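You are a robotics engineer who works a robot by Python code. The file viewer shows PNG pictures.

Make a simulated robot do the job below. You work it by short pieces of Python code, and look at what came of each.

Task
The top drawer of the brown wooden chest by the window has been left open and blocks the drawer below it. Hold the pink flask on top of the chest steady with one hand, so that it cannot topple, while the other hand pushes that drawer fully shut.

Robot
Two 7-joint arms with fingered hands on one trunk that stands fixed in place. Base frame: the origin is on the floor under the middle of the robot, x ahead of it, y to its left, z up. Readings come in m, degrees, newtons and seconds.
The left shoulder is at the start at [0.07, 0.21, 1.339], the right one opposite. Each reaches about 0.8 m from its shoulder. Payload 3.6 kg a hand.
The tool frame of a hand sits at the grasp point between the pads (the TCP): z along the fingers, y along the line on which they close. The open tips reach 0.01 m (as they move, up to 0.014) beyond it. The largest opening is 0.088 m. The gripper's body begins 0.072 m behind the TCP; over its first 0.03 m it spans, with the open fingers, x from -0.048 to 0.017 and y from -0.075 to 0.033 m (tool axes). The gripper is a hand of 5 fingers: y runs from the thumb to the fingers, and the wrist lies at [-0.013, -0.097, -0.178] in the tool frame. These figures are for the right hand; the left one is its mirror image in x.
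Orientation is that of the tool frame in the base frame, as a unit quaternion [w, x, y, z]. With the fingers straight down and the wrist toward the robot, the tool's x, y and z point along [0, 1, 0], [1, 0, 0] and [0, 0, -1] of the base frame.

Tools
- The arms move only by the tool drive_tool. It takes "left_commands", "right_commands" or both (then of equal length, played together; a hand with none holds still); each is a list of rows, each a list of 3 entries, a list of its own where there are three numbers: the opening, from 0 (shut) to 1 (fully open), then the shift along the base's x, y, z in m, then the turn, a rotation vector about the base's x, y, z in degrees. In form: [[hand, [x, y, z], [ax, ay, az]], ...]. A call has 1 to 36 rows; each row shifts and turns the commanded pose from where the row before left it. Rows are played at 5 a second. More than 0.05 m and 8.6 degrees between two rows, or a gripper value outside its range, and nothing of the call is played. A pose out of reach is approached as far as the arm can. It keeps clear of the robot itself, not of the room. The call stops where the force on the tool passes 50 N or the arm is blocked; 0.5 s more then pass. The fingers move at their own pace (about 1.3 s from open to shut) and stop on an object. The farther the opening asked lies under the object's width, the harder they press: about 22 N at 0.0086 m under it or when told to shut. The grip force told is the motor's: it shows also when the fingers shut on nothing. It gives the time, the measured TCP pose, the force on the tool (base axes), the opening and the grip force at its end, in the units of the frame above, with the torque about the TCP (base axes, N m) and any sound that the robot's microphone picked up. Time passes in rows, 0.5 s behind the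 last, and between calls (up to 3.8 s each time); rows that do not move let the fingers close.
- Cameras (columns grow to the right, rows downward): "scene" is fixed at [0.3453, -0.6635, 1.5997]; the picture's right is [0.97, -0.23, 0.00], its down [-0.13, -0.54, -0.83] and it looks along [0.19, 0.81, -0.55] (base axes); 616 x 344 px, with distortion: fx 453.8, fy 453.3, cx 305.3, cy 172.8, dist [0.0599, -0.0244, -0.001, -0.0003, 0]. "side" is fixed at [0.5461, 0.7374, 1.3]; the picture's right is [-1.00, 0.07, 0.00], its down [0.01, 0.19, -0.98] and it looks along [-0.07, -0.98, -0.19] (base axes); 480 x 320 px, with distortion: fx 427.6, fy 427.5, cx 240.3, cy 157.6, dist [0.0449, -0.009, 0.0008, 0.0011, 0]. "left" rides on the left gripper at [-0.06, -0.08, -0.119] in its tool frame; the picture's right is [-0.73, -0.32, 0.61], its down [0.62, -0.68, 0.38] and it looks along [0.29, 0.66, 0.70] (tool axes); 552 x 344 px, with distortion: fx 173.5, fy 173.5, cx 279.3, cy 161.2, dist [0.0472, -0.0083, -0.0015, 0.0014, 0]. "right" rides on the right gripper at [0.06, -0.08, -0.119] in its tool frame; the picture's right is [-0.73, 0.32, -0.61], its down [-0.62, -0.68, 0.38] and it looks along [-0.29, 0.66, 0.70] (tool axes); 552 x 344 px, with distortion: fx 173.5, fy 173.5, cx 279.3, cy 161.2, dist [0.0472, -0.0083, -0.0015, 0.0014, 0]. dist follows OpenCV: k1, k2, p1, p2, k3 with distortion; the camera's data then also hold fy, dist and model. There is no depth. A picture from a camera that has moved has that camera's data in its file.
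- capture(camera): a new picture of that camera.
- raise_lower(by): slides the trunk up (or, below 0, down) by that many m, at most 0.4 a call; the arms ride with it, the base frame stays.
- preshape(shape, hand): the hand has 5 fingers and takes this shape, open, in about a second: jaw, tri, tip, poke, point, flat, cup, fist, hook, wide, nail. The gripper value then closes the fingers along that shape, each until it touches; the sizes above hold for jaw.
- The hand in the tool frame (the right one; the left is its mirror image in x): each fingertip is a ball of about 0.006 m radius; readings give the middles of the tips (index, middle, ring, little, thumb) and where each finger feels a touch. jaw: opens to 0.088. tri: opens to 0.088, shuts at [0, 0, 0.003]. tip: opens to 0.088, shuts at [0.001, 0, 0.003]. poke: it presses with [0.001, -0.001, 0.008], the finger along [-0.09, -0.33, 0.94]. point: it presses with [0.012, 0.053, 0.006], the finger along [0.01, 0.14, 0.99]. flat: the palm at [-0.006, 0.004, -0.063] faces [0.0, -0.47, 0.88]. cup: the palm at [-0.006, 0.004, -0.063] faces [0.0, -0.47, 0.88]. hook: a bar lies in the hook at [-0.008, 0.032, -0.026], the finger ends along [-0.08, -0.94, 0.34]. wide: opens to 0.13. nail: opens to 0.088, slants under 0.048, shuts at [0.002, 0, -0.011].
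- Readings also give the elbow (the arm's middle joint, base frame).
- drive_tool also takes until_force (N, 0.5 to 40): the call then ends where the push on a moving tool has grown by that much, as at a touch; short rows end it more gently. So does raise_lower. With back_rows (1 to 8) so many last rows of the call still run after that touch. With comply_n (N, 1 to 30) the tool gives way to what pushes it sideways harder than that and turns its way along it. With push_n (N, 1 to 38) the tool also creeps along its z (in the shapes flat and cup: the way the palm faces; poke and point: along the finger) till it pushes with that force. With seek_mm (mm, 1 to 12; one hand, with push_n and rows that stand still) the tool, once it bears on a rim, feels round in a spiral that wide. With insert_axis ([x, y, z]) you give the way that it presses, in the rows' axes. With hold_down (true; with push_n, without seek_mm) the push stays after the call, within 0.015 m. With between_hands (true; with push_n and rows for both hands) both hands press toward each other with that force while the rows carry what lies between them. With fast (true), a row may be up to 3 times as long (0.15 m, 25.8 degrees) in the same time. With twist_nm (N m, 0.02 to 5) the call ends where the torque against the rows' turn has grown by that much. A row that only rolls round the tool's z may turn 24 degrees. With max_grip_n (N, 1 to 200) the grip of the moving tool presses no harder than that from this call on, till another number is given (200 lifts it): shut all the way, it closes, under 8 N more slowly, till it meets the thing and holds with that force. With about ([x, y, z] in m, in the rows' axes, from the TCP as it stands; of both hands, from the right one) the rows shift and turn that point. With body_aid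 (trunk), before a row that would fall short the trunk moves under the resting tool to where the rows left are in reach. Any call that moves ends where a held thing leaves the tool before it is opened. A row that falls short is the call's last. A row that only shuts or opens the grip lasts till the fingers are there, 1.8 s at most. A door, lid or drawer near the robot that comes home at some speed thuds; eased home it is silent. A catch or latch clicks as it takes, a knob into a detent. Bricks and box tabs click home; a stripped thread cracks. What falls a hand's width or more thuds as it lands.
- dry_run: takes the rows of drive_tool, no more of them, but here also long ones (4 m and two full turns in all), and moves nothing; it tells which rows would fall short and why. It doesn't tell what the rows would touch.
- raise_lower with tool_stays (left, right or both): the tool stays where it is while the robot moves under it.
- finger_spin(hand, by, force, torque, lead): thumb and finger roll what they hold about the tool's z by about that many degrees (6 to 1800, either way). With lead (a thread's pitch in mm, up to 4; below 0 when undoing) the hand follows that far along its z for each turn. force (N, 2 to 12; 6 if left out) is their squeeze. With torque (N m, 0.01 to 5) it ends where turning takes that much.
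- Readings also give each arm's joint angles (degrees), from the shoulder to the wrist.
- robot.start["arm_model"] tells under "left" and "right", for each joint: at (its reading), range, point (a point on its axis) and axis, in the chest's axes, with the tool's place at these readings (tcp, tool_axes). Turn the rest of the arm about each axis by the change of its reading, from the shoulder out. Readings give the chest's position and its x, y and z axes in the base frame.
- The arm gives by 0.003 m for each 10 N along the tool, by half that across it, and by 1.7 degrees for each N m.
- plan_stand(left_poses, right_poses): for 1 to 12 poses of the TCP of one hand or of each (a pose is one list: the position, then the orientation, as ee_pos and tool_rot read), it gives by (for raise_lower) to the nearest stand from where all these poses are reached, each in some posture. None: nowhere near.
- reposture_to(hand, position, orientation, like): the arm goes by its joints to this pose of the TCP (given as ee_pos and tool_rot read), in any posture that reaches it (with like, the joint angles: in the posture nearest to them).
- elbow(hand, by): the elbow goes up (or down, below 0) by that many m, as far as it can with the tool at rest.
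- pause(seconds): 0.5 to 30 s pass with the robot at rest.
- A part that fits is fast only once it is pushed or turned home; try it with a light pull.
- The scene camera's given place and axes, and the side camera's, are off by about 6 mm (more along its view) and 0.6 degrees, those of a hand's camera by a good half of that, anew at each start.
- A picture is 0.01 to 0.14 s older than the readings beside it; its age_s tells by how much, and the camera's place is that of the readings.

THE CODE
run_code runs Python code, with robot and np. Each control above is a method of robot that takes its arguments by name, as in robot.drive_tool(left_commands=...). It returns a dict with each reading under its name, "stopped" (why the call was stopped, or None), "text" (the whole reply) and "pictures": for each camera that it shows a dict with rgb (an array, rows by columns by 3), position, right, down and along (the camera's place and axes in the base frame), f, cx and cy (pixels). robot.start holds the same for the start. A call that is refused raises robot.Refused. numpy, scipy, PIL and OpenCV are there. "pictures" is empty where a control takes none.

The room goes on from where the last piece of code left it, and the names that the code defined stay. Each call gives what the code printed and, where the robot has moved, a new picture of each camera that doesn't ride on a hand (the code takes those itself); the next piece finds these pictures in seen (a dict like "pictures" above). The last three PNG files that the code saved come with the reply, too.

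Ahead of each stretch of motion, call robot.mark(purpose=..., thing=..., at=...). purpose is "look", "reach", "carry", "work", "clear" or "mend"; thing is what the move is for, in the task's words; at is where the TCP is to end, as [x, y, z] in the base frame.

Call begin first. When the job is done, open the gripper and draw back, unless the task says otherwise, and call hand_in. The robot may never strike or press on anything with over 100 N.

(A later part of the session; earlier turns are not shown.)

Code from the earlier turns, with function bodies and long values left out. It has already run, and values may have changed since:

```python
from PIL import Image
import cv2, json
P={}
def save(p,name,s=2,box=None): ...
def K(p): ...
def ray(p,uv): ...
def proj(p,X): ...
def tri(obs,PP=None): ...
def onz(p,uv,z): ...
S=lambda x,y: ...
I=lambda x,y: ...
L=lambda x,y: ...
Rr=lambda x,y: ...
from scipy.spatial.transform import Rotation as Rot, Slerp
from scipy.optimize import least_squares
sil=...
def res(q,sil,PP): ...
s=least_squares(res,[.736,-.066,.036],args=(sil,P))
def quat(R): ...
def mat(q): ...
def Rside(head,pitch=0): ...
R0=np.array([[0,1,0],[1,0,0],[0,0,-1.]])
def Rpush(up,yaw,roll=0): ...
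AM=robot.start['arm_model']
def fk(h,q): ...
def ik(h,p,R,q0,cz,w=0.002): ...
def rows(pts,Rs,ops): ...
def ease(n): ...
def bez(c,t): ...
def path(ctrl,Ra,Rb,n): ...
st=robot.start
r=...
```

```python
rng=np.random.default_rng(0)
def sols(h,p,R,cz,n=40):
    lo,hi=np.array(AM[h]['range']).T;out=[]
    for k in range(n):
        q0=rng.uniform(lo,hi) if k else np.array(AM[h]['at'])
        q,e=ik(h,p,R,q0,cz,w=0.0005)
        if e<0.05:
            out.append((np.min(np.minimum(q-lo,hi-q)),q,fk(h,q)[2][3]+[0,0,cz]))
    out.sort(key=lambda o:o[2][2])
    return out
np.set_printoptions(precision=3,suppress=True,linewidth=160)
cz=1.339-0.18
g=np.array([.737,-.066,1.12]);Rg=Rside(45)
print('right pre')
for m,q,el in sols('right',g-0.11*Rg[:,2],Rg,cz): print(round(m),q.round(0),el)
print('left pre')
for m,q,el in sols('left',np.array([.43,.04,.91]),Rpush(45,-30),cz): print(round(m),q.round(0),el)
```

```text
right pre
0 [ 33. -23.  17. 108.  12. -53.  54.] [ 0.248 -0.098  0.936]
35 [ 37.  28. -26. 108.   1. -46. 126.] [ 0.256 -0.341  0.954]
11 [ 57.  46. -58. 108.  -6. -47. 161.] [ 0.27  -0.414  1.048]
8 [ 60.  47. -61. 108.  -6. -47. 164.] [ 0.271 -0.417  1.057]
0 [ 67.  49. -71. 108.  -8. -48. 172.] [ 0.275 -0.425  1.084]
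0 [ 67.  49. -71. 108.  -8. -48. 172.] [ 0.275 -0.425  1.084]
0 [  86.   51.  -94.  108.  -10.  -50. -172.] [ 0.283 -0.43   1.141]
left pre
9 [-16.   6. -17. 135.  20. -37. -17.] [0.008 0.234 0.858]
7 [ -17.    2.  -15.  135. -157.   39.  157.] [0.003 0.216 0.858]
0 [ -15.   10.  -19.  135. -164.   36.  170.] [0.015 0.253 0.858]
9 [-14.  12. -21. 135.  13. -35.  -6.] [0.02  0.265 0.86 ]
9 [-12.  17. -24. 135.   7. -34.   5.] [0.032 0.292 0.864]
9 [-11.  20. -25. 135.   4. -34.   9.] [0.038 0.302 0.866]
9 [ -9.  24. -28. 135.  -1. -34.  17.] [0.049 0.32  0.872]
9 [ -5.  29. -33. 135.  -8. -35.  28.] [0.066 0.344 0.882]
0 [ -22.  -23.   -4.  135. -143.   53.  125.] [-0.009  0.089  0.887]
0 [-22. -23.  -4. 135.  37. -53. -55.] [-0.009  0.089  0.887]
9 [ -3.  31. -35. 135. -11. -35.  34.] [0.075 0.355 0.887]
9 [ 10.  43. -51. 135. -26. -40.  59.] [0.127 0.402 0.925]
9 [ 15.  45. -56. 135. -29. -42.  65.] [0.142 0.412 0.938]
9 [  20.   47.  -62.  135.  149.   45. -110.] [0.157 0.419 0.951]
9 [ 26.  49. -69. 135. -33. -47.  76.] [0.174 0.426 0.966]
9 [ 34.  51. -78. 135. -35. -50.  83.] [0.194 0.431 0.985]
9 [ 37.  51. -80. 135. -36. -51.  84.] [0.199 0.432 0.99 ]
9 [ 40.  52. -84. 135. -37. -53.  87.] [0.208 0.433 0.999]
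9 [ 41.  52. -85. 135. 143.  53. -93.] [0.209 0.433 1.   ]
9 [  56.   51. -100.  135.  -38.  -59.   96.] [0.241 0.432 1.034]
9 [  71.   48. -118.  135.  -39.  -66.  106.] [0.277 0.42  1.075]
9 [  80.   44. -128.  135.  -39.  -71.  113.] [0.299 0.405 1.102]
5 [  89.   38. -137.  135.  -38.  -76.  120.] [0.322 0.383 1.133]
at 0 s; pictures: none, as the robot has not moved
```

```python
print({k:v for k,v in r.items() if k not in('pictures','text')})
def Rgrasp(head,pitch):
    R=Rside(head)
    return Rot.from_rotvec(R[:,1]*np.radians(-pitch)).as_matrix()@R
print(Rgrasp(45,20)[:,2])
def ikm(h,p,R,q0,cz,marg=12):
    lo,hi=np.array(AM[h]['range']).T;lo=lo+marg;hi=hi-marg
    at=np.array(AM[h]['at'])
    def f(q):
        pp,RR,_=fk(h,q)
        return np.r_[(pp+[.0025,0,cz]-p)*100,Rot.from_matrix(RR@R.T).as_rotvec()*20,0.001*(q-q0)]
    s=least_squares(f,np.clip(q0,lo+1,hi-1),bounds=(lo,hi),max_nfev=80)
    return s.x,np.linalg.norm(s.fun[:6])
for dz in (0.1,0.18):
  cz=1.339-dz
  for head in (30,50,70,85):
    for pitch in (0,20):
        Rg=Rgrasp(head,pitch)
        o=[]
        for q0 in ([20,50,-30,100,-120,30,-60],[-9,134,20,137,-93,46,-106],[30,40,-30,100,0,-40,100]):
            q,e=ikm('right',g-0.11*Rg[:,2],Rg,np.array(q0,float),cz)
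            q2,e2=ikm('right',g,Rg,q,cz)
            if e<.1 and e2<.1: print(dz,head,pitch,q.round(0),q2.round(0),(fk('right',q)[2][3]+[0,0,cz]).round(2))
```

```text
{'stopped': None, 'left hand would fall short': 'row 6, 7, 8, 9, 10, 11, 12, 13, 14, 15, 16, 17, 18, 19, 20, 21, 22, 23, 24 (row 6: joint 4 at its end (1 is at the shoulder); short by 0.017 m and 3.0 degrees; another posture of the arm reaches the last pose; with body_aid the robot looks for a place from which the rows are in reach)', 'left fingertips at the last pose, as now bent (base frame)': [[0.73, 0.02, 1.151], [0.739, 0.03, 1.151], [0.745, 0.043, 1.153], [0.741, 0.062, 1.16], [0.686, 0.057, 1.07]]}
[ 0.664  0.664 -0.342]
0.1 30 0 [ 22.   7. -21. 107. -34. -47. 129.] [ 38.  -4. -22.  78. -45. -39. 139.] [ 0.21 -0.23  0.96]
0.1 30 20 [ 31. -10.  -9. 110. -24. -69.  89.] [ 42. -11. -13.  80. -30. -55. 104.] [ 0.25 -0.15  1.  ]
0.1 50 0 [ 28.  25. -21. 100.   7. -29. 114.] [ 40.   8. -24.  78.  -3. -24. 113.] [ 0.22 -0.33  1.  ]
0.1 50 20 [ 43.  30. -29. 103.  20. -56. 105.] [ 50.  15. -35.  81.   9. -47. 106.] [ 0.27 -0.35  1.06]
0.1 70 0 [  39.   28.  -20.   77.  -92.   28. -139.] [  47.   14.  -26.   67. -105.   22. -133.] [ 0.26 -0.34  1.04]
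0.1 70 0 [ 37.  21. -11.  77.  81. -34.  40.] [ 45.   9. -17.  67.  70. -27.  42.] [ 0.26 -0.32  1.03]
0.1 70 20 [  56.   39.  -39.   82. -112.   37. -112.] [  58.   23.  -43.   70. -126.   33. -107.] [ 0.29 -0.39  1.12]
0.1 70 20 [ 50.  30. -24.  82.  61. -47.  62.] [ 53.  16. -29.  70.  50. -39.  64.] [ 0.29 -0.35  1.08]
0.1 85 0 [ 55.   9.  13.  43.  80. -64.  10.] [ 54.  -1.   8.  47.  75. -54.  13.] [ 0.33 -0.27  1.09]
0.1 85 20 [  62.   24.  -23.   53.  -93.   56. -154.] [  60.   15.  -28.   53. -100.   46. -150.] [ 0.33 -0.33  1.13]
0.1 85 20 [ 61.  20. -14.  53.  79. -61.  25.] [ 58.  11. -18.  53.  72. -51.  29.] [ 0.33 -0.31  1.12]
0.18 30 0 [ 32.   9. -23. 112. -25. -60. 124.] [ 46.  -1. -25.  83. -33. -49. 132.] [ 0.25 -0.25  0.92]
0.18 30 20 [ 123.   33. -122.  109. -147.   69.    3.] [ 111.   17. -121.   81. -148.   60.    1.] [ 0.3  -0.36  1.29]
0.18 50 0 [ 37.  27. -22. 105.  13. -40. 115.] [ 48.  11. -27.  83.   3. -35. 114.] [ 0.26 -0.34  0.95]
0.18 50 20 [ 54.  29. -27. 103.  25. -66. 103.] [ 59.  15. -34.  82.  14. -56. 104.] [ 0.3  -0.35  1.02]
0.18 70 0 [  49.   36.  -29.   82. -100.   26. -118.] [  55.   19.  -32.   72. -118.   25. -109.] [ 0.28 -0.38  1.01]
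0.18 70 0 [ 44.  25. -14.  82.  72. -38.  57.] [ 51.  12. -19.  72.  58. -33.  62.] [ 0.28 -0.33  0.98]
0.18 70 20 [  65.   38.  -37.   82. -112.   46. -108.] [  66.   23.  -42.   72. -125.   41. -103.] [ 0.31 -0.38  1.07]
0.18 70 20 [ 59.  29. -22.  81.  60. -56.  66.] [ 61.  16. -28.  72.  48. -48.  69.] [ 0.32 -0.35  1.04]
0.18 85 0 [  59.   20.  -10.   51.  -84.   55. -156.] [  59.   11.  -16.   55.  -92.   45. -150.] [ 0.33 -0.31  1.04]
0.18 85 0 [ 59.  16.  -1.  51.  87. -60.  24.] [ 58.   6.  -6.  55.  79. -50.  30.] [ 0.34 -0.29  1.03]
0.18 85 20 [  71.   25.  -25.   53.  -95.   60. -147.] [  68.   16.  -30.   56. -102.   51. -140.] [ 0.34 -0.33  1.09]
0.18 85 20 [ 69.  18.  -8.  53.  70. -68.  31.] [ 64.   9. -13.  56.  64. -59.  36.] [ 0.35 -0.3   1.08]
at 0 s; pictures: none, as the robot has not moved
```

```python
for dz in (0.12,0.16,0.2):
  for head,pitch in ((65,15),(70,10),(75,10),(75,20)):
    Rg=Rgrasp(head,pitch);gg=g+[0,0,dz]
    p0=np.array(st['right_ee_pos'])
    pre=gg-0.11*Rg[:,2]
    pts,Rs=path([p0,pre],R0,Rg,20);pts+= [gg];Rs+=[Rg]
    r=robot.dry_run(right_commands=rows(pts,Rs,[1]*len(pts)))
    print('R',dz,head,pitch,r['text'].split('\n')[0][:200])
for dz in (0.12,0.16,0.2):
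  for up,yaw,roll in ((20,-20,0),(35,-30,0),(35,-45,0),(35,-30,-30),(35,-30,30)):
    Rp=Rpush(up,yaw,roll);p0=np.array(st['left_ee_pos'])
    e=np.array([.425,.05,.91+dz])
    pts,Rs=path([p0,[.44,.13,p0[2]-.12],[.40,.07,e[2]+.03],e],R0,Rp,20)
    for x in (.5,.57,.64,.71): pts.append(np.array([x,.05,e[2]]));Rs.append(Rp)
    r=robot.dry_run(left_commands=rows(pts,Rs,[0]*len(pts)))
    print('L',dz,up,yaw,roll,r['text'].split('\n')[0][:200])
```

```text
R 0.12 65 15 right hand would fall short: row 18, 19, 20, 21 (row 18: joint 1, 5 at its end (1 is at the shoulder); short by 0.012 m and 4.0 degrees; another posture of the arm reaches the last pose; with body_aid
R 0.12 70 10 right hand would fall short: row 16, 17, 18, 19, 20, 21 (row 16: joint 1 at its end (1 is at the shoulder); short by 0.011 m and 3.0 degrees; another posture of the arm reaches the last pose; with bod
R 0.12 75 10 right hand would fall short: row 16, 17, 18, 19, 20, 21 (row 16: joint 1, 7 at its end (1 is at the shoulder); short by 0.015 m and 4.0 degrees; another posture of the arm reaches the last pose; with 
R 0.12 75 20 right hand would fall short: row 18, 19, 20, 21 (row 18: joint 1, 7 at its end (1 is at the shoulder); short by 0.005 m and 1.0 degrees; another posture of the arm reaches the last pose; with body_aid
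R 0.16 65 15 right hand would fall short: row 20, 21 (row 20: joint 1, 5 at its end (1 is at the shoulder); short by 0.009 m and 3.0 degrees; another posture of the arm reaches the last pose; with body_aid the rob
R 0.16 70 10 right hand would fall short: row 21 (row 21: joint 1, 2 at its end (1 is at the shoulder); short by 0.053 m and 0.0 degrees; another posture of the arm reaches the last pose; with body_aid the robot l
R 0.16 75 10 right hand would fall short: row 17, 18, 19, 20, 21 (row 17: joint 1, 7 at its end (1 is at the shoulder); short by 0.013 m and 4.0 degrees; another posture of the arm reaches the last pose; with body
R 0.16 75 20 right hand would fall short: row 21 (row 21: joint 1, 7 at its end (1 is at the shoulder); short by 0.11 m and 1.0 degrees; another posture of the arm reaches the last pose; with body_aid the robot lo
R 0.2 65 15 right hand would fall short: row 21 (row 21: joint 1, 5 at its end (1 is at the shoulder); short by 0.05 m and 1.0 degrees; another posture of the arm reaches the last pose; with body_aid the robot lo
R 0.2 70 10 right hand would fall short: row 18, 19, 20, 21 (row 18: joint 1 at its end (1 is at the shoulder); short by 0.003 m and 1.0 degrees; another posture of the arm reaches the last pose; with body_aid th
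R 0.2 75 10 right hand would fall short: row 18, 19, 20, 21 (row 18: joint 1, 7 at its end (1 is at the shoulder); short by 0.008 m and 2.0 degrees; another posture of the arm reaches the last pose; with body_aid
R 0.2 75 20 right hand would fall short: row 21 (row 21: joint 1, 2 at its end (1 is at the shoulder); short by 0.038 m and 0.0 degrees; another posture of the arm reaches the last pose; with body_aid the robot l
L 0.12 20 -20 0 left hand would fall short: row 13, 14, 15, 16, 17, 18, 19, 20, 21, 22, 23, 24 (row 13: joint 1, 2, 4 at its end (1 is at the shoulder); short by 0.013 m and 1.0 degrees; another posture of the arm re
L 0.12 35 -30 0 left hand would fall short: row 9, 10, 11, 12, 13, 14, 15, 16, 17, 18, 19, 20, 21, 22, 23, 24 (row 9: joint 4 at its end (1 is at the shoulder); short by 0.024 m and 3.0 degrees; another posture of th
L 0.12 35 -45 0 left hand would fall short: row 9, 10, 14, 15, 16, 17, 18, 19, 20, 21, 22, 23, 24 (row 9: joint 4 at its end (1 is at the shoulder); short by 0.012 m and 2.0 degrees; another posture of the arm reache
L 0.12 35 -30 -30 left hand would fall short: row 10, 14, 15, 16, 17, 18, 19, 20, 21, 22, 23, 24 (row 10: joint 4 at its end (1 is at the shoulder); short by 0.023 m and 3.0 degrees; another posture of the arm reaches 
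L 0.12 35 -30 30 left hand would fall short: row 8, 9, 10, 11, 12, 13, 14, 15, 16, 17, 18, 19, 20, 21, 22, 23, 24 (row 8: joint 4 at its end (1 is at the shoulder); short by 0.009 m and 1.0 degrees; another posture of
L 0.16 20 -20 0 left hand would fall short: row 14, 15, 16, 17, 18, 19, 20, 21, 22, 23, 24 (row 14: joint 1, 2, 4 at its end (1 is at the shoulder); short by 0.004 m and 0.0 degrees; another posture of the arm reache
L 0.16 35 -30 0 left hand would fall short: row 9, 10, 11, 12, 13, 14, 15, 16, 17, 18, 19, 20, 21, 22, 23, 24 (row 9: joint 4 at its end (1 is at the shoulder); short by 0.02 m and 3.0 degrees; another posture of the
L 0.16 35 -45 0 left hand would fall short: row 9, 10, 11, 12, 13, 17, 18, 19, 20, 21, 22, 23, 24 (row 9: joint 4 at its end (1 is at the shoulder); short by 0.01 m and 2.0 degrees; another posture of the arm reaches
L 0.16 35 -30 -30 left hand would fall short: row 9, 10, 11, 12, 13, 16, 17, 18, 19, 20, 21, 22, 23, 24 (row 9: joint 4 at its end (1 is at the shoulder); short by 0.008 m and 1.0 degrees; another posture of the arm re
L 0.16 35 -30 30 left hand would fall short: row 8, 9, 10, 11, 12, 13, 14, 15, 16, 17, 18, 19, 20, 21, 22, 23, 24 (row 8: joint 4 at its end (1 is at the shoulder); short by 0.006 m and 1.0 degrees; another posture of
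L 0.2 20 -20 0 left hand would fall short: row 12, 13, 14, 17, 18, 19, 20, 21, 22, 23, 24 (row 12: joint 4 at its end (1 is at the shoulder); short by 0.007 m and 1.0 degrees; another posture of the arm reaches the 
L 0.2 35 -30 0 left hand would fall short: row 9, 10, 11, 12, 13, 14, 15, 16, 17, 18, 19, 20, 21, 22, 23, 24 (row 9: joint 4 at its end (1 is at the shoulder); short by 0.016 m and 3.0 degrees; another posture of th
L 0.2 35 -45 0 left hand would fall short: row 9, 10, 11, 12, 13, 14, 15, 16, 17, 22, 23, 24 (row 9: joint 4 at its end (1 is at the shoulder); short by 0.009 m and 2.0 degrees; another posture of the arm reaches th
L 0.2 35 -30 -30 left hand would fall short: row 9, 10, 11, 12, 13, 14, 15, 16, 17, 20, 21, 22, 23, 24 (row 9: joint 4 at its end (1 is at the shoulder); short by 0.006 m and 1.0 degrees; another posture of the arm re
L 0.2 35 -30 30 left hand would fall short: row 8, 9, 10, 11, 12, 13, 14, 15, 16, 17, 18, 19, 20, 21, 22, 23, 24 (row 8: joint 4 at its end (1 is at the shoulder); short by 0.004 m and 1.0 degrees; another posture of
at 0 s; pictures: scene, side
```

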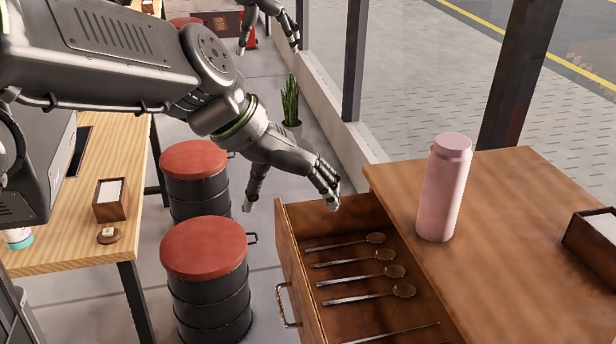

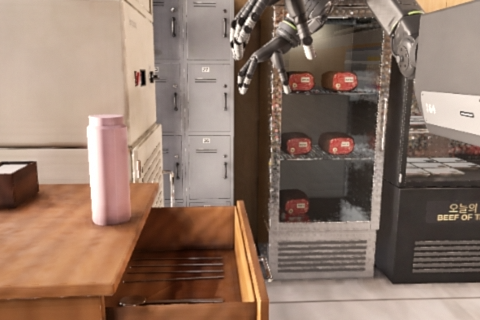

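```python
DZ=0.16;cz=1.339-DZ
g=np.array([.737,-.066,1.125])
Rg=Rgrasp(68,10)
preR=g-0.11*Rg[:,2]
qR,e=ikm('right',preR,Rg,np.array([56,39,-39,82,-112,37,-112.]),cz);print(qR.round(0),e)
qR2,e=ikm('right',g,Rg,qR,cz);print(qR2.round(0),e)
def show(h,qa,qb,cz):
    for t in np.linspace(0,1,9):
        p,R,pts=fk(h,(1-t)*np.array(qa)+t*qb)
        print(p+[0,0,cz],'z',R[:,2].round(2),'elb',(pts[3]+[0,0,cz]).round(2),'wr',(pts[5]+[0,0,cz]).round(2))
show('right',AM['right']['at'],qR,1.339)
for up,yaw,roll,y in ((40,-20,0,.05),(50,-25,0,.05),(50,-35,0,.05),(55,-25,-30,.05),(55,-35,-45,.05),(55,-20,30,.05)):
    Rp=Rpush(up,yaw,roll)
    q=np.array([10,43,-51,135,-26,-40,59.]);print(up,yaw,roll, 'hand axis',(Rp@[0,.604,.797]).round(2))
    for x in (.41,.55,.71):
        q,e=ikm('left',np.array([x,y,.915]),Rp,q,cz,marg=4);p,R,pts=fk('left',q)
        print('  ',x,q.round(0),round(e,2),'elb',(pts[3]+[0,0,cz]).round(2),'wr',(pts[5]+[0,0,cz]).round(2))
```

```text
[  54.   39.  -34.   86. -114.   33. -104.] 0.00010204616417324912
[  58.   22.  -38.   74. -129.   31.  -99.] 0.00016325385897991734
[ 0.42  -0.221  1.263] z [ 0. -0. -1.] elb [ 0.13 -0.42  1.55] wr [ 0.32 -0.23  1.44]
[ 0.459 -0.265  1.304] z [ 0.17  0.2  -0.97] elb [ 0.1  -0.47  1.51] wr [ 0.33 -0.3   1.46]
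[ 0.489 -0.311  1.329] z [ 0.32  0.37 -0.87] elb [ 0.08 -0.5   1.45] wr [ 0.34 -0.36  1.46]
[ 0.516 -0.349  1.335] z [ 0.43  0.51 -0.75] elb [ 0.08 -0.51  1.39] wr [ 0.35 -0.41  1.44]
[ 0.546 -0.368  1.326] z [ 0.5   0.62 -0.6 ] elb [ 0.1  -0.52  1.33] wr [ 0.37 -0.44  1.41]
[ 0.583 -0.361  1.31 ] z [ 0.53  0.71 -0.46] elb [ 0.14 -0.5   1.28] wr [ 0.41 -0.44  1.37]
[ 0.624 -0.324  1.296] z [ 0.51  0.79 -0.34] elb [ 0.18 -0.48  1.24] wr [ 0.45 -0.42  1.34]
[ 0.664 -0.258  1.293] z [ 0.46  0.86 -0.24] elb [ 0.23 -0.44  1.22] wr [ 0.5  -0.37  1.32]
[ 0.694 -0.166  1.304] z [ 0.37  0.91 -0.17] elb [ 0.28 -0.39  1.21] wr [ 0.54 -0.29  1.32]
40 -20 0 hand axis [ 0.92 -0.33 -0.22]
   0.41 [  5.  38. -52. 138. -31. -55.  57.] 0.0 elb [0.11 0.38 0.93] wr [0.23 0.13 0.99]
   0.55 [ 25.  32. -50. 115. -14. -45.  55.] 0.0 elb [0.2  0.36 0.94] wr [0.37 0.13 0.99]
   0.71 [ 47.  21. -54.  74.  -2. -25.  51.] 0.0 elb [0.3  0.3  0.99] wr [0.53 0.13 0.99]
50 -25 0 hand axis [ 0.91 -0.42 -0.05]
   0.41 [ -3.  39. -46. 134. -46. -37.  68.] 0.0 elb [0.07 0.39 0.93] wr [0.23 0.15 0.96]
   0.55 [ 20.  34. -48. 112. -30. -29.  67.] 0.0 elb [0.18 0.36 0.94] wr [0.37 0.15 0.96]
   0.71 [ 42.  20. -49.  71. -27. -10.  70.] 0.0 elb [0.28 0.29 0.97] wr [0.53 0.15 0.96]
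50 -35 0 hand axis [ 0.82 -0.57 -0.05]
   0.41 [ -2.  44. -43. 133. -37. -24.  66.] 0.0 elb [0.08 0.41 0.95] wr [0.25 0.17 0.96]
   0.55 [ 25.  39. -50. 109. -23. -17.  67.] 0.0 elb [0.19 0.39 0.96] wr [0.39 0.17 0.96]
   0.71 [ 48.  23. -55.  65. -21.   3.  70.] 0.0 elb [0.29 0.31 1.  ] wr [0.55 0.17 0.96]
55 -25 -30 hand axis [ 0.91 -0.41  0.03]
   0.41 [-21.  21. -25. 130. -33. -13.  70.] 0.0 elb [-0.01  0.31  0.9 ] wr [0.23 0.16 0.93]
   0.55 [  7.  21. -30. 108. -22. -14.  73.] 0.0 elb [0.13 0.31 0.89] wr [0.37 0.16 0.93]
   0.71 [ 35.  12. -33.  66. -19.   0.  77.] 0.0 elb [0.26 0.26 0.95] wr [0.53 0.16 0.93]
55 -35 -45 hand axis [ 0.83 -0.55  0.03]
   0.41 [-16.  31. -26. 127. -13.  -7.  77.] 0.0 elb [0.02 0.36 0.91] wr [0.26 0.19 0.92]
   0.55 [ 13.  30. -35. 103.  -5.  -5.  82.] 0.0 elb [0.15 0.35 0.92] wr [0.4  0.19 0.92]
   0.71 [ 44.  19. -48.  57.  -5.  12.  91.] 0.0 elb [0.29 0.29 0.98] wr [0.56 0.19 0.92]
55 -20 30 hand axis [ 0.93 -0.36  0.03]
   0.41 [  3.  39. -58. 132. -63. -46.  50.] 0.0 elb [0.09 0.38 0.93] wr [0.22 0.12 0.94]
   0.55 [ 22.  32. -54. 111. -48. -36.  52.] 0.0 elb [0.18 0.35 0.93] wr [0.36 0.12 0.94]
   0.71 [ 39.  16. -47.  72. -54. -15.  61.] 0.0 elb [0.27 0.27 0.96] wr [0.52 0.12 0.94]
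at 0 s; pictures: none, as the robot has not moved
```

```python
Rp=Rpush(45,-22,0)
preL=np.array([.415,.05,.895])
qL,e=ikm('left',preL,Rp,np.array([5,42,-50,135,-35,-45,62.]),cz,marg=4);print(qL.round(0),e)
show('left',AM['left']['at'],qL,1.339)
q=qL
for x in (.5,.6,.71):
    q,e=ikm('left',np.array([x,.05,.895]),Rp,q,cz,marg=4);print(q.round(0),e)
```

```text
[  0.  39. -50. 133. -42. -44.  66.] 8.695819438277122e-05
[0.456 0.147 1.328] z [ 0. -0. -1.] elb [0.18 0.38 1.57] wr [0.36 0.16 1.51]
[0.49  0.246 1.311] z [ 0.13  0.03 -0.99] elb [0.15 0.44 1.53] wr [0.37 0.25 1.47]
[0.5   0.326 1.268] z [ 0.21  0.07 -0.98] elb [0.13 0.48 1.47] wr [0.37 0.31 1.42]
[0.495 0.372 1.205] z [ 0.26  0.1  -0.96] elb [0.11 0.51 1.41] wr [0.36 0.35 1.35]
[0.483 0.377 1.134] z [ 0.3   0.1  -0.95] elb [0.1  0.52 1.34] wr [0.34 0.36 1.27]
[0.469 0.338 1.071] z [ 0.35  0.07 -0.93] elb [0.09 0.51 1.26] wr [0.32 0.34 1.2 ]
[0.456 0.262 1.029] z [ 0.43 -0.   -0.9 ] elb [0.08 0.48 1.2 ] wr [0.29 0.29 1.15]
[0.438 0.161 1.021] z [ 0.54 -0.12 -0.83] elb [0.08 0.44 1.13] wr [0.27 0.21 1.12]
[0.413 0.05  1.055] z [ 0.66 -0.26 -0.71] elb [0.09 0.39 1.09] wr [0.24 0.13 1.11]
[ 14.  35. -50. 120. -31. -39.  65.] 0.00010749152933585628
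[ 29.  30. -51. 100. -23. -30.  64.] 0.00011777298835796364
[ 44.  19. -53.  70. -19. -16.  65.] 0.00020129408556369927
at 0 s; pictures: none, as the robot has not moved
```

```python
def brief(r,keys=('stopped','time','left_ee_pos','left_tool_rot','left_ft_force','left_joint angles','left_elbow','right_ee_pos','right_tool_rot','right_ft_force','right_gripper_width','right_gripper_force','right_joint angles','right_elbow','chest position')):
    for k in keys: print(k,r.get(k))
up=np.array([0,0,DZ])
robot.mark(purpose='reach',thing='pink flask',at=[float(v) for v in g])
r=robot.preshape(shape='wide',hand='right')
r=robot.reposture_to(hand='right',position=[float(v) for v in preR+up],orientation=[float(v) for v in quat(Rg)],like=[float(v) for v in qR])
print(r['text'])
if not r['stopped']:
    robot.mark(purpose='reach',thing='top drawer',at=[float(v) for v in preL])
    r=robot.preshape(shape='fist',hand='left')
    r=robot.reposture_to(hand='left',position=[float(v) for v in preL+up],orientation=[float(v) for v in quat(Rp)],like=[float(v) for v in qL])
    print(r['text'])
P1={c:robot.capture(camera=c)['pictures'][c] for c in ('left','right')}
save(P1['left'],'l.png');save(P1['right'],'r.png')
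```

```text
time: 4.8
left_ee_pos: [0.461, 0.1454, 1.3254]
left_tool_rot: [-0.001, 0.706, 0.708, -0.001]
left_ft_force: [-0.9, 0.1, -0.2]
left_torque: [0.0, 0.0, 0.03]
left_gripper_width: 0.0876
left_gripper_force: 0.0
left_shape: jaw
left_fingertips: [[-0.0059, 0.0488, 0.0015], [0.0082, 0.0497, 0.0028], [0.0227, 0.0499, 0.0], [0.0359, 0.048, -0.016], [0.0004, -0.0499, 0.0013]]
left_joint angles: [-20.2, 143.4, 41.8, 122.9, 99.9, -54.5, 72.1]
left_elbow: [0.1804, 0.3793, 1.5763]
right_ee_pos: [0.697, -0.1663, 1.3042]
right_tool_rot: [-0.359, 0.636, 0.428, 0.532]
right_ft_force: [-0.8, -1.5, 0.0]
right_torque: [0.02, -0.02, -0.05]
right_gripper_width: 0.1293
right_gripper_force: 0.0
right_shape: wide
right_fingertips: [[0.005, 0.0692, -0.0118], [-0.009, 0.0714, -0.0106], [-0.023, 0.0706, -0.0141], [-0.0393, 0.0658, -0.0321], [-0.0004, -0.0707, -0.0131]]
right_joint angles: [92.4, 52.2, -96.4, 86.9, -136.6, 5.4, -47.5]
right_elbow: [0.2804, -0.4352, 1.3463]
trunk travel left (down, up): [-0.875, 0.065]
chest position: [0.0033, -0.0005, 1.341]
chest axes: [[1.0, 0.0, -0.0027], [0.0, 1.0, 0.0004], [0.0027, -0.0004, 1.0]]
time: 10.4
left_ee_pos: [0.4149, 0.0504, 1.0549]
left_tool_rot: [0.315, 0.767, 0.517, 0.213]
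left_ft_force: [-0.6, -0.2, -0.1]
left_torque: [0.01, -0.01, 0.01]
left_gripper_width: 0.0807
left_gripper_force: 0.1
left_shape: fist
left_fingertips: [[-0.004, -0.0043, -0.0487], [0.0084, -0.0056, -0.0483], [0.0212, -0.0076, -0.0527], [0.0312, -0.0077, -0.0558], [-0.0168, 0.0146, -0.0166]]
left_joint angles: [-0.2, 38.7, -49.8, 133.2, -41.9, -43.4, 64.9]
left_elbow: [0.0867, 0.3852, 1.0831]
right_ee_pos: [0.6968, -0.1663, 1.304]
right_tool_rot: [-0.36, 0.636, 0.428, 0.532]
right_ft_force: [-0.5, 0.4, 0.4]
right_torque: [-0.03, 0.02, 0.03]
right_gripper_width: 0.1293
right_gripper_force: 0.0
right_shape: wide
right_fingertips: [[0.005, 0.0692, -0.0118], [-0.009, 0.0714, -0.0106], [-0.023, 0.0706, -0.0141], [-0.0393, 0.0658, -0.0321], [-0.0004, -0.0707, -0.0131]]
right_joint angles: [92.9, 52.1, -97.0, 86.8, -136.3, 5.3, -47.4]
right_elbow: [0.2804, -0.4352, 1.3463]
trunk travel left (down, up): [-0.875, 0.065]
chest position: [0.0032, -0.0012, 1.3396]
chest axes: [[1.0, 0.0, -0.0023], [0.0, 1.0, 0.0005], [0.0023, -0.0005, 1.0]]
at 10 s; pictures: scene, side, l.png, r.png
```

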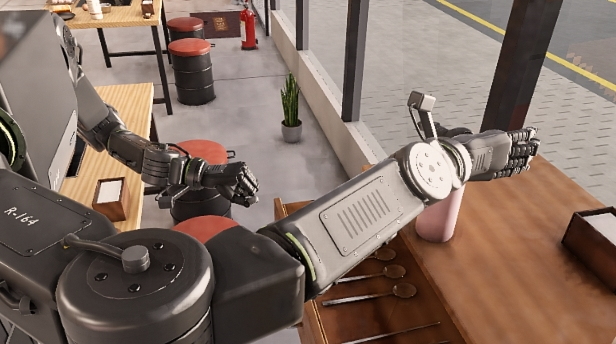

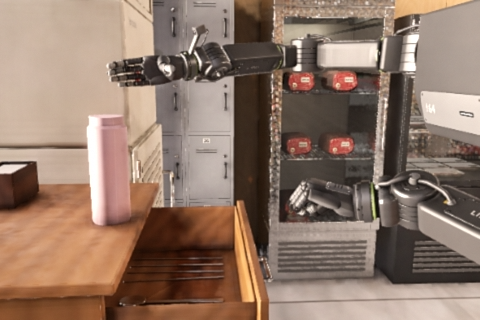

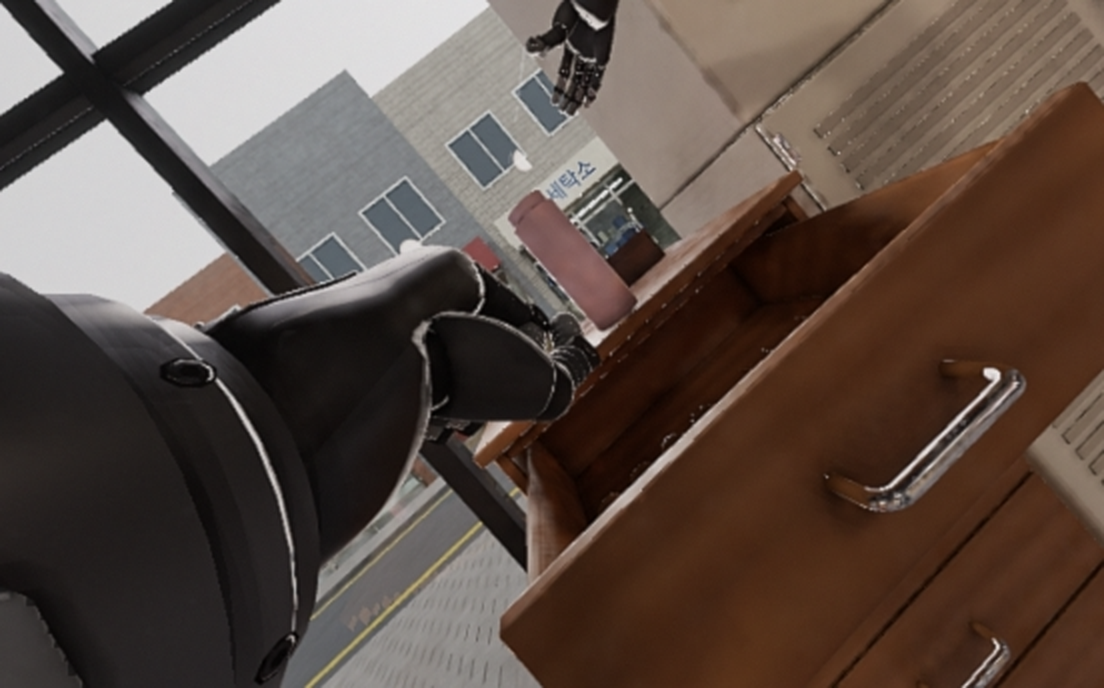

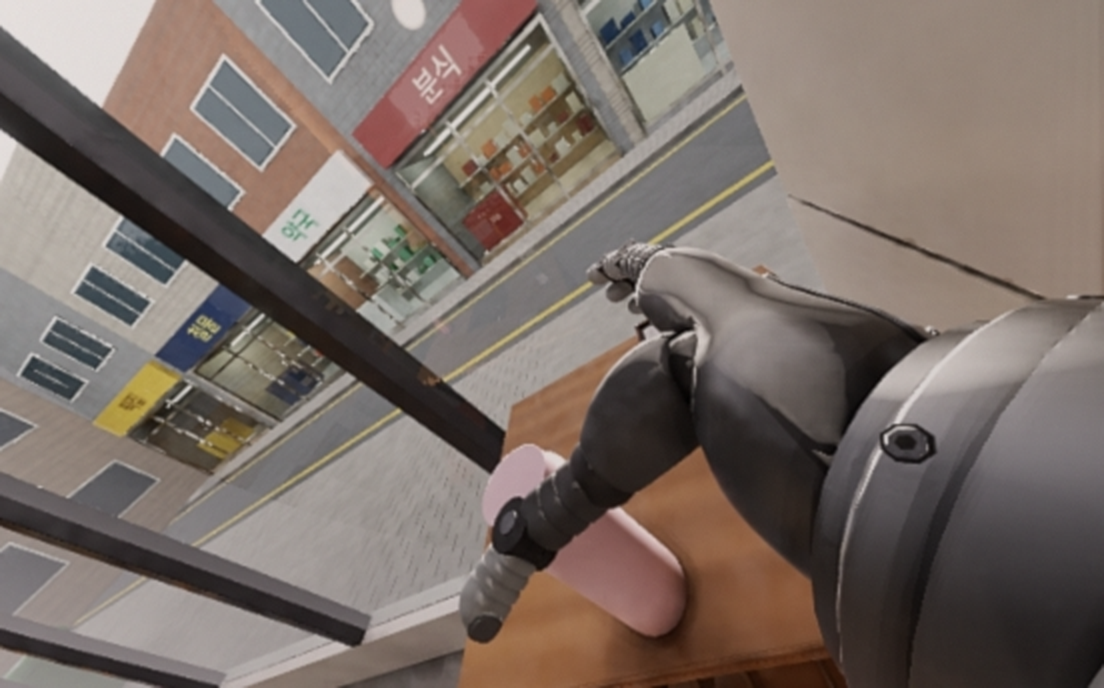

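```python
robot.mark(purpose='reach',thing='pink flask',at=[float(v) for v in g])
r=robot.raise_lower(by=-DZ)
brief(r)
P2={c:robot.capture(camera=c)['pictures'][c] for c in ('left','right','side','scene')}
def overlay(p,c,name,s=3,box=None,rad=0.035,z0=1.02,z1=1.2):
    im=np.ascontiguousarray(np.asarray(p['rgb']).astype(np.uint8))
    im=cv2.resize(im,None,fx=s,fy=s,interpolation=cv2.INTER_CUBIC)
    a=np.linspace(0,2*np.pi,40)
    for z,rr in ((z0,rad),(z1,rad),(1.221,0.031)):
        X=np.stack([c[0]+rr*np.cos(a),c[1]+rr*np.sin(a),a*0+z],1)
        for u in proj(p,X): cv2.circle(im,tuple(int(v) for v in (u+.5)*s),1,(0,255,0),-1)
    im=Image.fromarray(im)
    if box: im=im.crop([b*s for b in box])
    im.save(name)
overlay(P2['right'],g,'r.png');overlay(P2['left'],g,'l.png');overlay(P2['side'],g,'si.png')
```

```text
stopped None
time 12.9
left_ee_pos [0.4154, 0.0495, 0.8957]
left_tool_rot [0.315, 0.767, 0.518, 0.214]
left_ft_force [-0.4, -0.2, 0.0]
left_joint angles [-0.2, 38.6, -49.9, 133.2, -42.0, -43.5, 65.0]
left_elbow [0.0861, 0.3837, 0.9306]
right_ee_pos [0.6964, -0.1667, 1.1462]
right_tool_rot [-0.36, 0.636, 0.428, 0.532]
right_ft_force [0.2, -1.4, -0.1]
right_gripper_width 0.1293
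right_gripper_force 0.1
right_joint angles [93.5, 51.9, -97.8, 86.6, -138.7, 5.1, -44.6]
right_elbow [0.2817, -0.4334, 1.1884]
chest position [0.003, -0.0002, 1.1805]
at 13 s; pictures: scene, side, r.png, l.png, si.png
```

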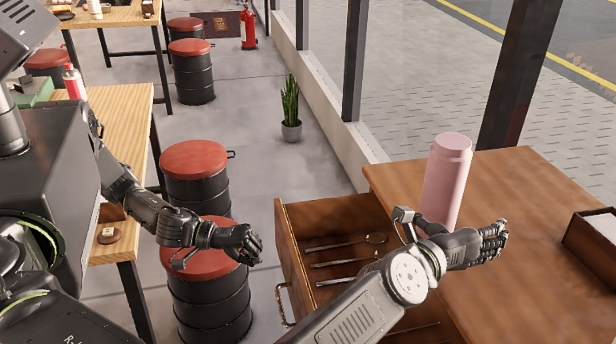

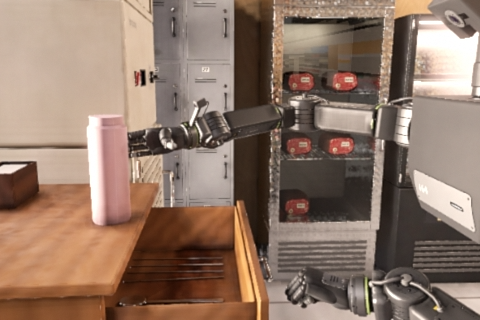

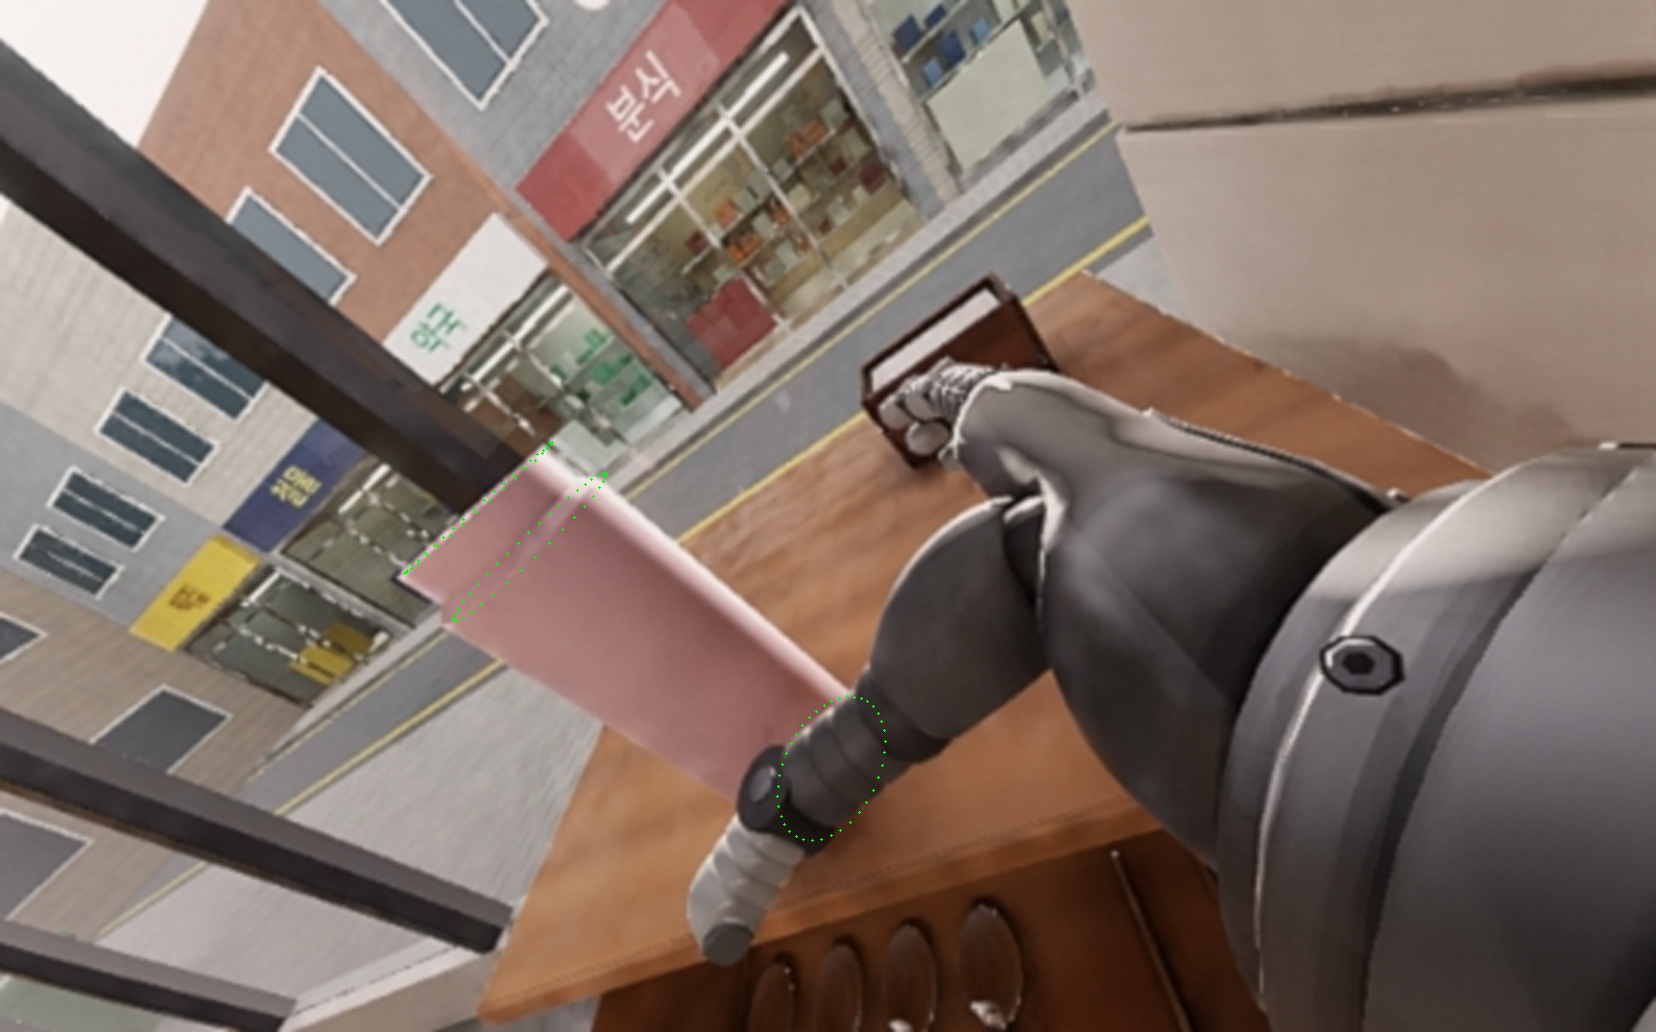

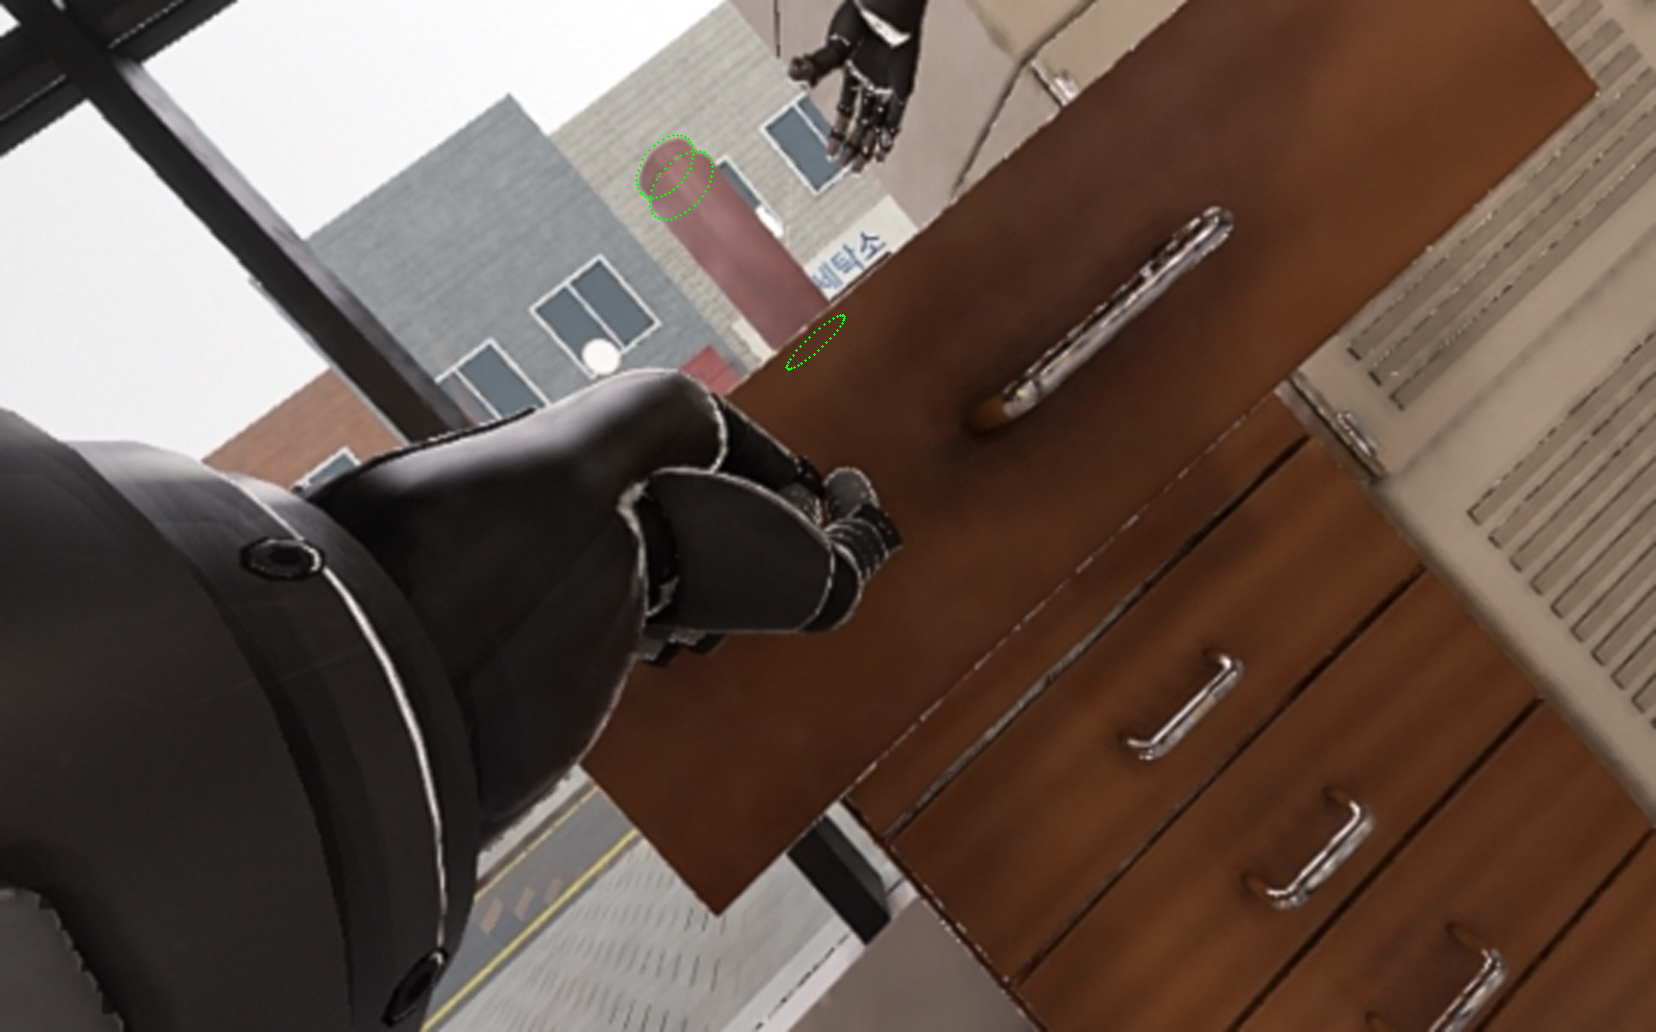

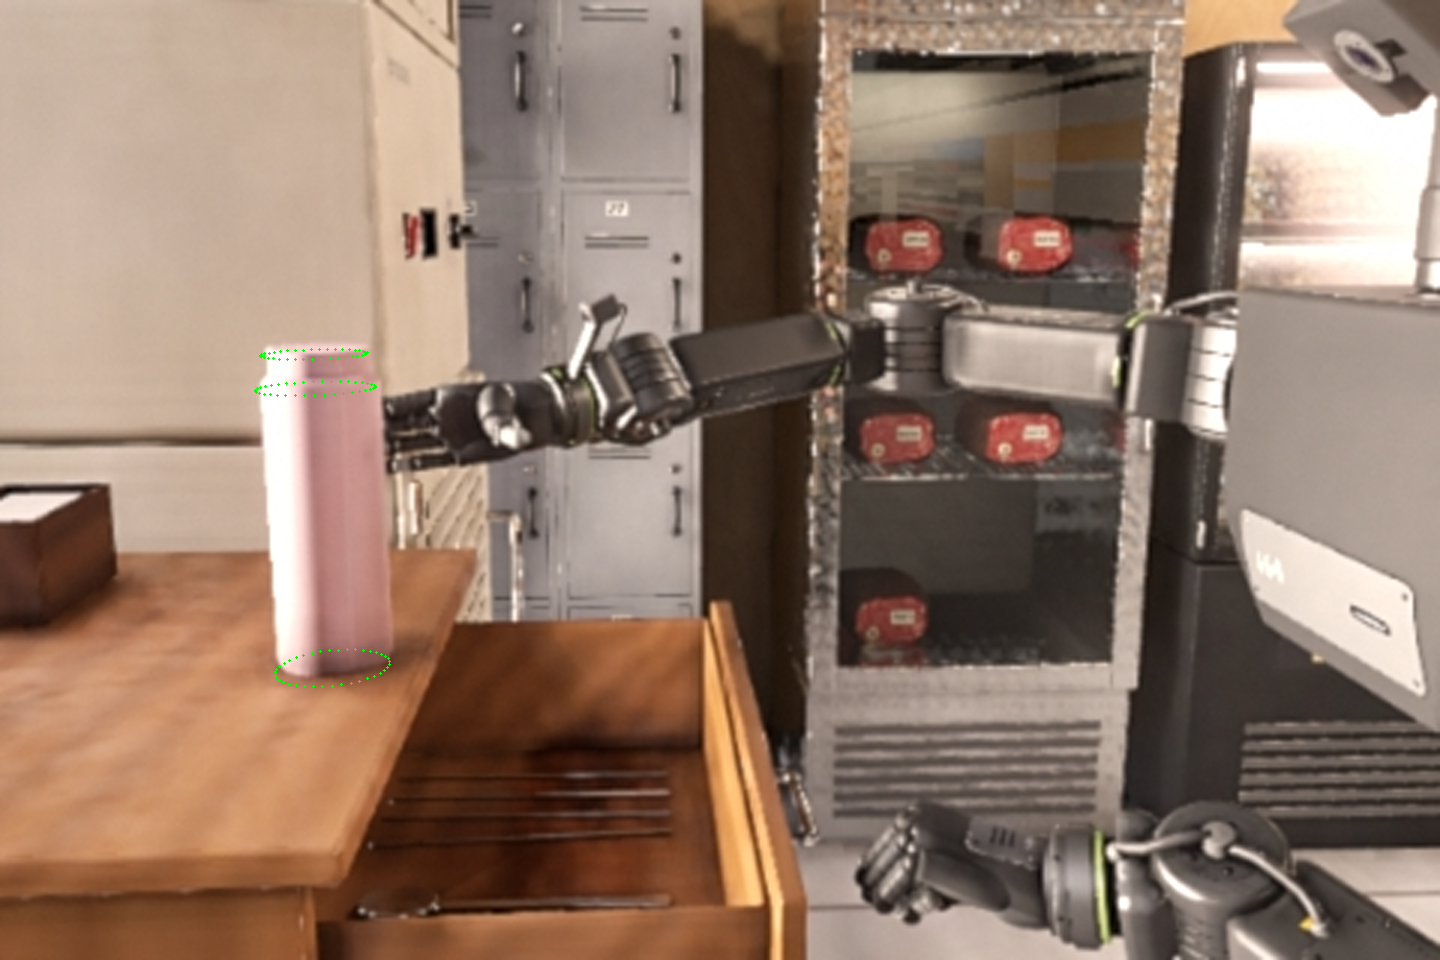

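```python
T3=lambda x,y:((x+.5)/3-.5,(y+.5)/3-.5);T2=lambda x,y:((x+.5)/2-.5,(y+.5)/2-.5)
PP={'a':P1['left'],'b':P2['left']}
print('2nd handle root R',tri({'a':T2(977,627),'b':T3(1215,657)},PP))
print('top handle root L',tri({'a':T2(830,482),'b':T3(982,418)},PP))
print('drawer top R corner',tri({'a':T2(1086,83),'c':Rr(1210,1170)},{'a':P1['left'],'c':P['right']}))
def onx(p,uv,x):
    o,d=ray(p,uv);return o+d*(x-o[0])/d[0]
for x in (.68,.69,.70): print(x,onx(P2['left'],T3(1215,657),x),onx(P2['left'],T3(1133,742),x))
cur=r
pR=np.array(cur['right_ee_pos']);RR=mat(cur['right_tool_rot'])
gT=g+0.006*Rg[:,2]
pts,Rs=path([pR,gT],RR,Rg,9)
ops=np.interp(np.arange(10),[0,5,9],[1,1,.8])
rowsR=rows(pts,Rs,ops)
print(robot.dry_run(right_commands=rowsR)['text'])
print(robot.dry_run(left_commands=[[1,[.03,0,0],[0,0,0]]]*10)['text'])
```

```text
2nd handle root R (array([ 0.48 , -0.046,  0.755]), [0.0004, 0.0004])
top handle root L (array([ 0.465, -0.032,  0.899]), [0.0002, 0.0002])
drawer top R corner (array([ 0.469, -0.328,  0.97 ]), [0.0044, 0.0044])
0.68 [ 0.68  -0.13   0.598] [ 0.68  -0.032  0.596]
0.69 [ 0.69  -0.135  0.591] [ 0.69  -0.034  0.588]
0.7 [ 0.7   -0.139  0.583] [ 0.7   -0.036  0.58 ]
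every row is in reach
right fingertips at the last pose, as now bent (base frame): [[0.8, -0.097, 1.129], [0.8, -0.098, 1.115], [0.798, -0.103, 1.102], [0.786, -0.12, 1.089], [0.668, -0.045, 1.124]]
every row is in reach
left fingertips at the last pose, as now bent (base frame): [[0.678, 0.059, 0.927], [0.683, 0.072, 0.925], [0.683, 0.086, 0.927], [0.685, 0.096, 0.929], [0.707, 0.035, 0.918]]
at 13 s; pictures: scene, side
```

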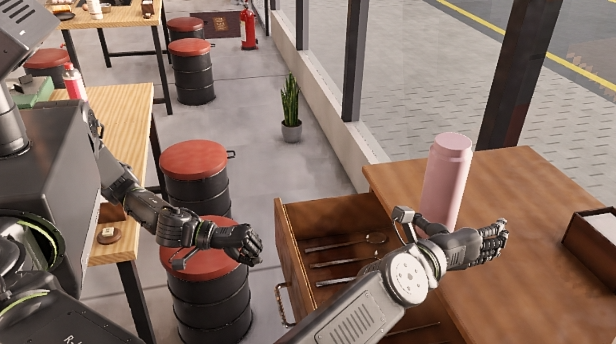

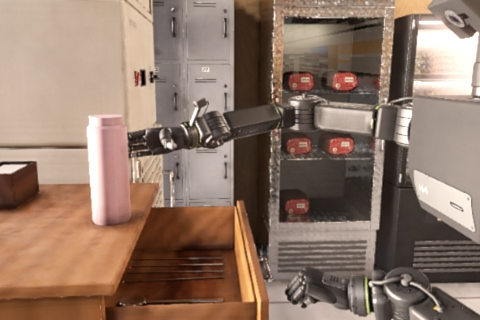

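```python
robot.mark(purpose='reach',thing='pink flask',at=[float(v) for v in gT])
r=robot.drive_tool(right_commands=rowsR)
print(r['text'])
P3={c:robot.capture(camera=c)['pictures'][c] for c in ('left','right')}
overlay(P3['right'],g,'r.png');overlay(P3['left'],g,'l.png',4,(150,0,400,180))
```

```text
time: 15.2
left_ee_pos: [0.4148, 0.0496, 0.8956]
left_tool_rot: [0.315, 0.767, 0.518, 0.214]
left_ft_force: [0.4, -0.4, 0.0]
left_torque: [-0.03, 0.01, -0.02]
left_gripper_width: 0.0807
left_gripper_force: 0.1
left_shape: fist
left_fingertips: [[-0.004, -0.0043, -0.0487], [0.0084, -0.0056, -0.0483], [0.0212, -0.0076, -0.0527], [0.0312, -0.0077, -0.0558], [-0.0168, 0.0146, -0.0166]]
left_joint angles: [-0.3, 38.7, -49.9, 133.1, -42.1, -43.4, 65.1]
left_elbow: [0.0879, 0.3849, 0.9258]
right_ee_pos: [0.739, -0.0604, 1.1224]
right_tool_rot: [-0.359, 0.636, 0.429, 0.531]
right_ft_force: [-0.6, 0.3, 0.5]
right_torque: [0.03, -0.01, -0.01]
right_gripper_width: 0.1038
right_gripper_force: 0.0
right_shape: wide
right_fingertips: [[0.005, 0.056, -0.001], [-0.0091, 0.0589, -0.001], [-0.0224, 0.0582, -0.0048], [-0.0357, 0.056, -0.0221], [0.0, -0.0574, -0.0023]]
right_joint angles: [82.0, 33.5, -83.5, 74.4, -147.3, 13.0, -45.3]
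right_elbow: [0.339, -0.3554, 1.1459]
right joints allow a turn about the tool's z of: [90.0, -70.0]
trunk travel left (down, up): [-0.715, 0.225]
chest position: [0.003, 0.0001, 1.1805]
chest axes: [[1.0, 0.0, -0.0025], [0.0, 1.0, 0.0001], [0.0025, -0.0001, 1.0]]
at 15 s; pictures: scene, side, r.png, l.png
```

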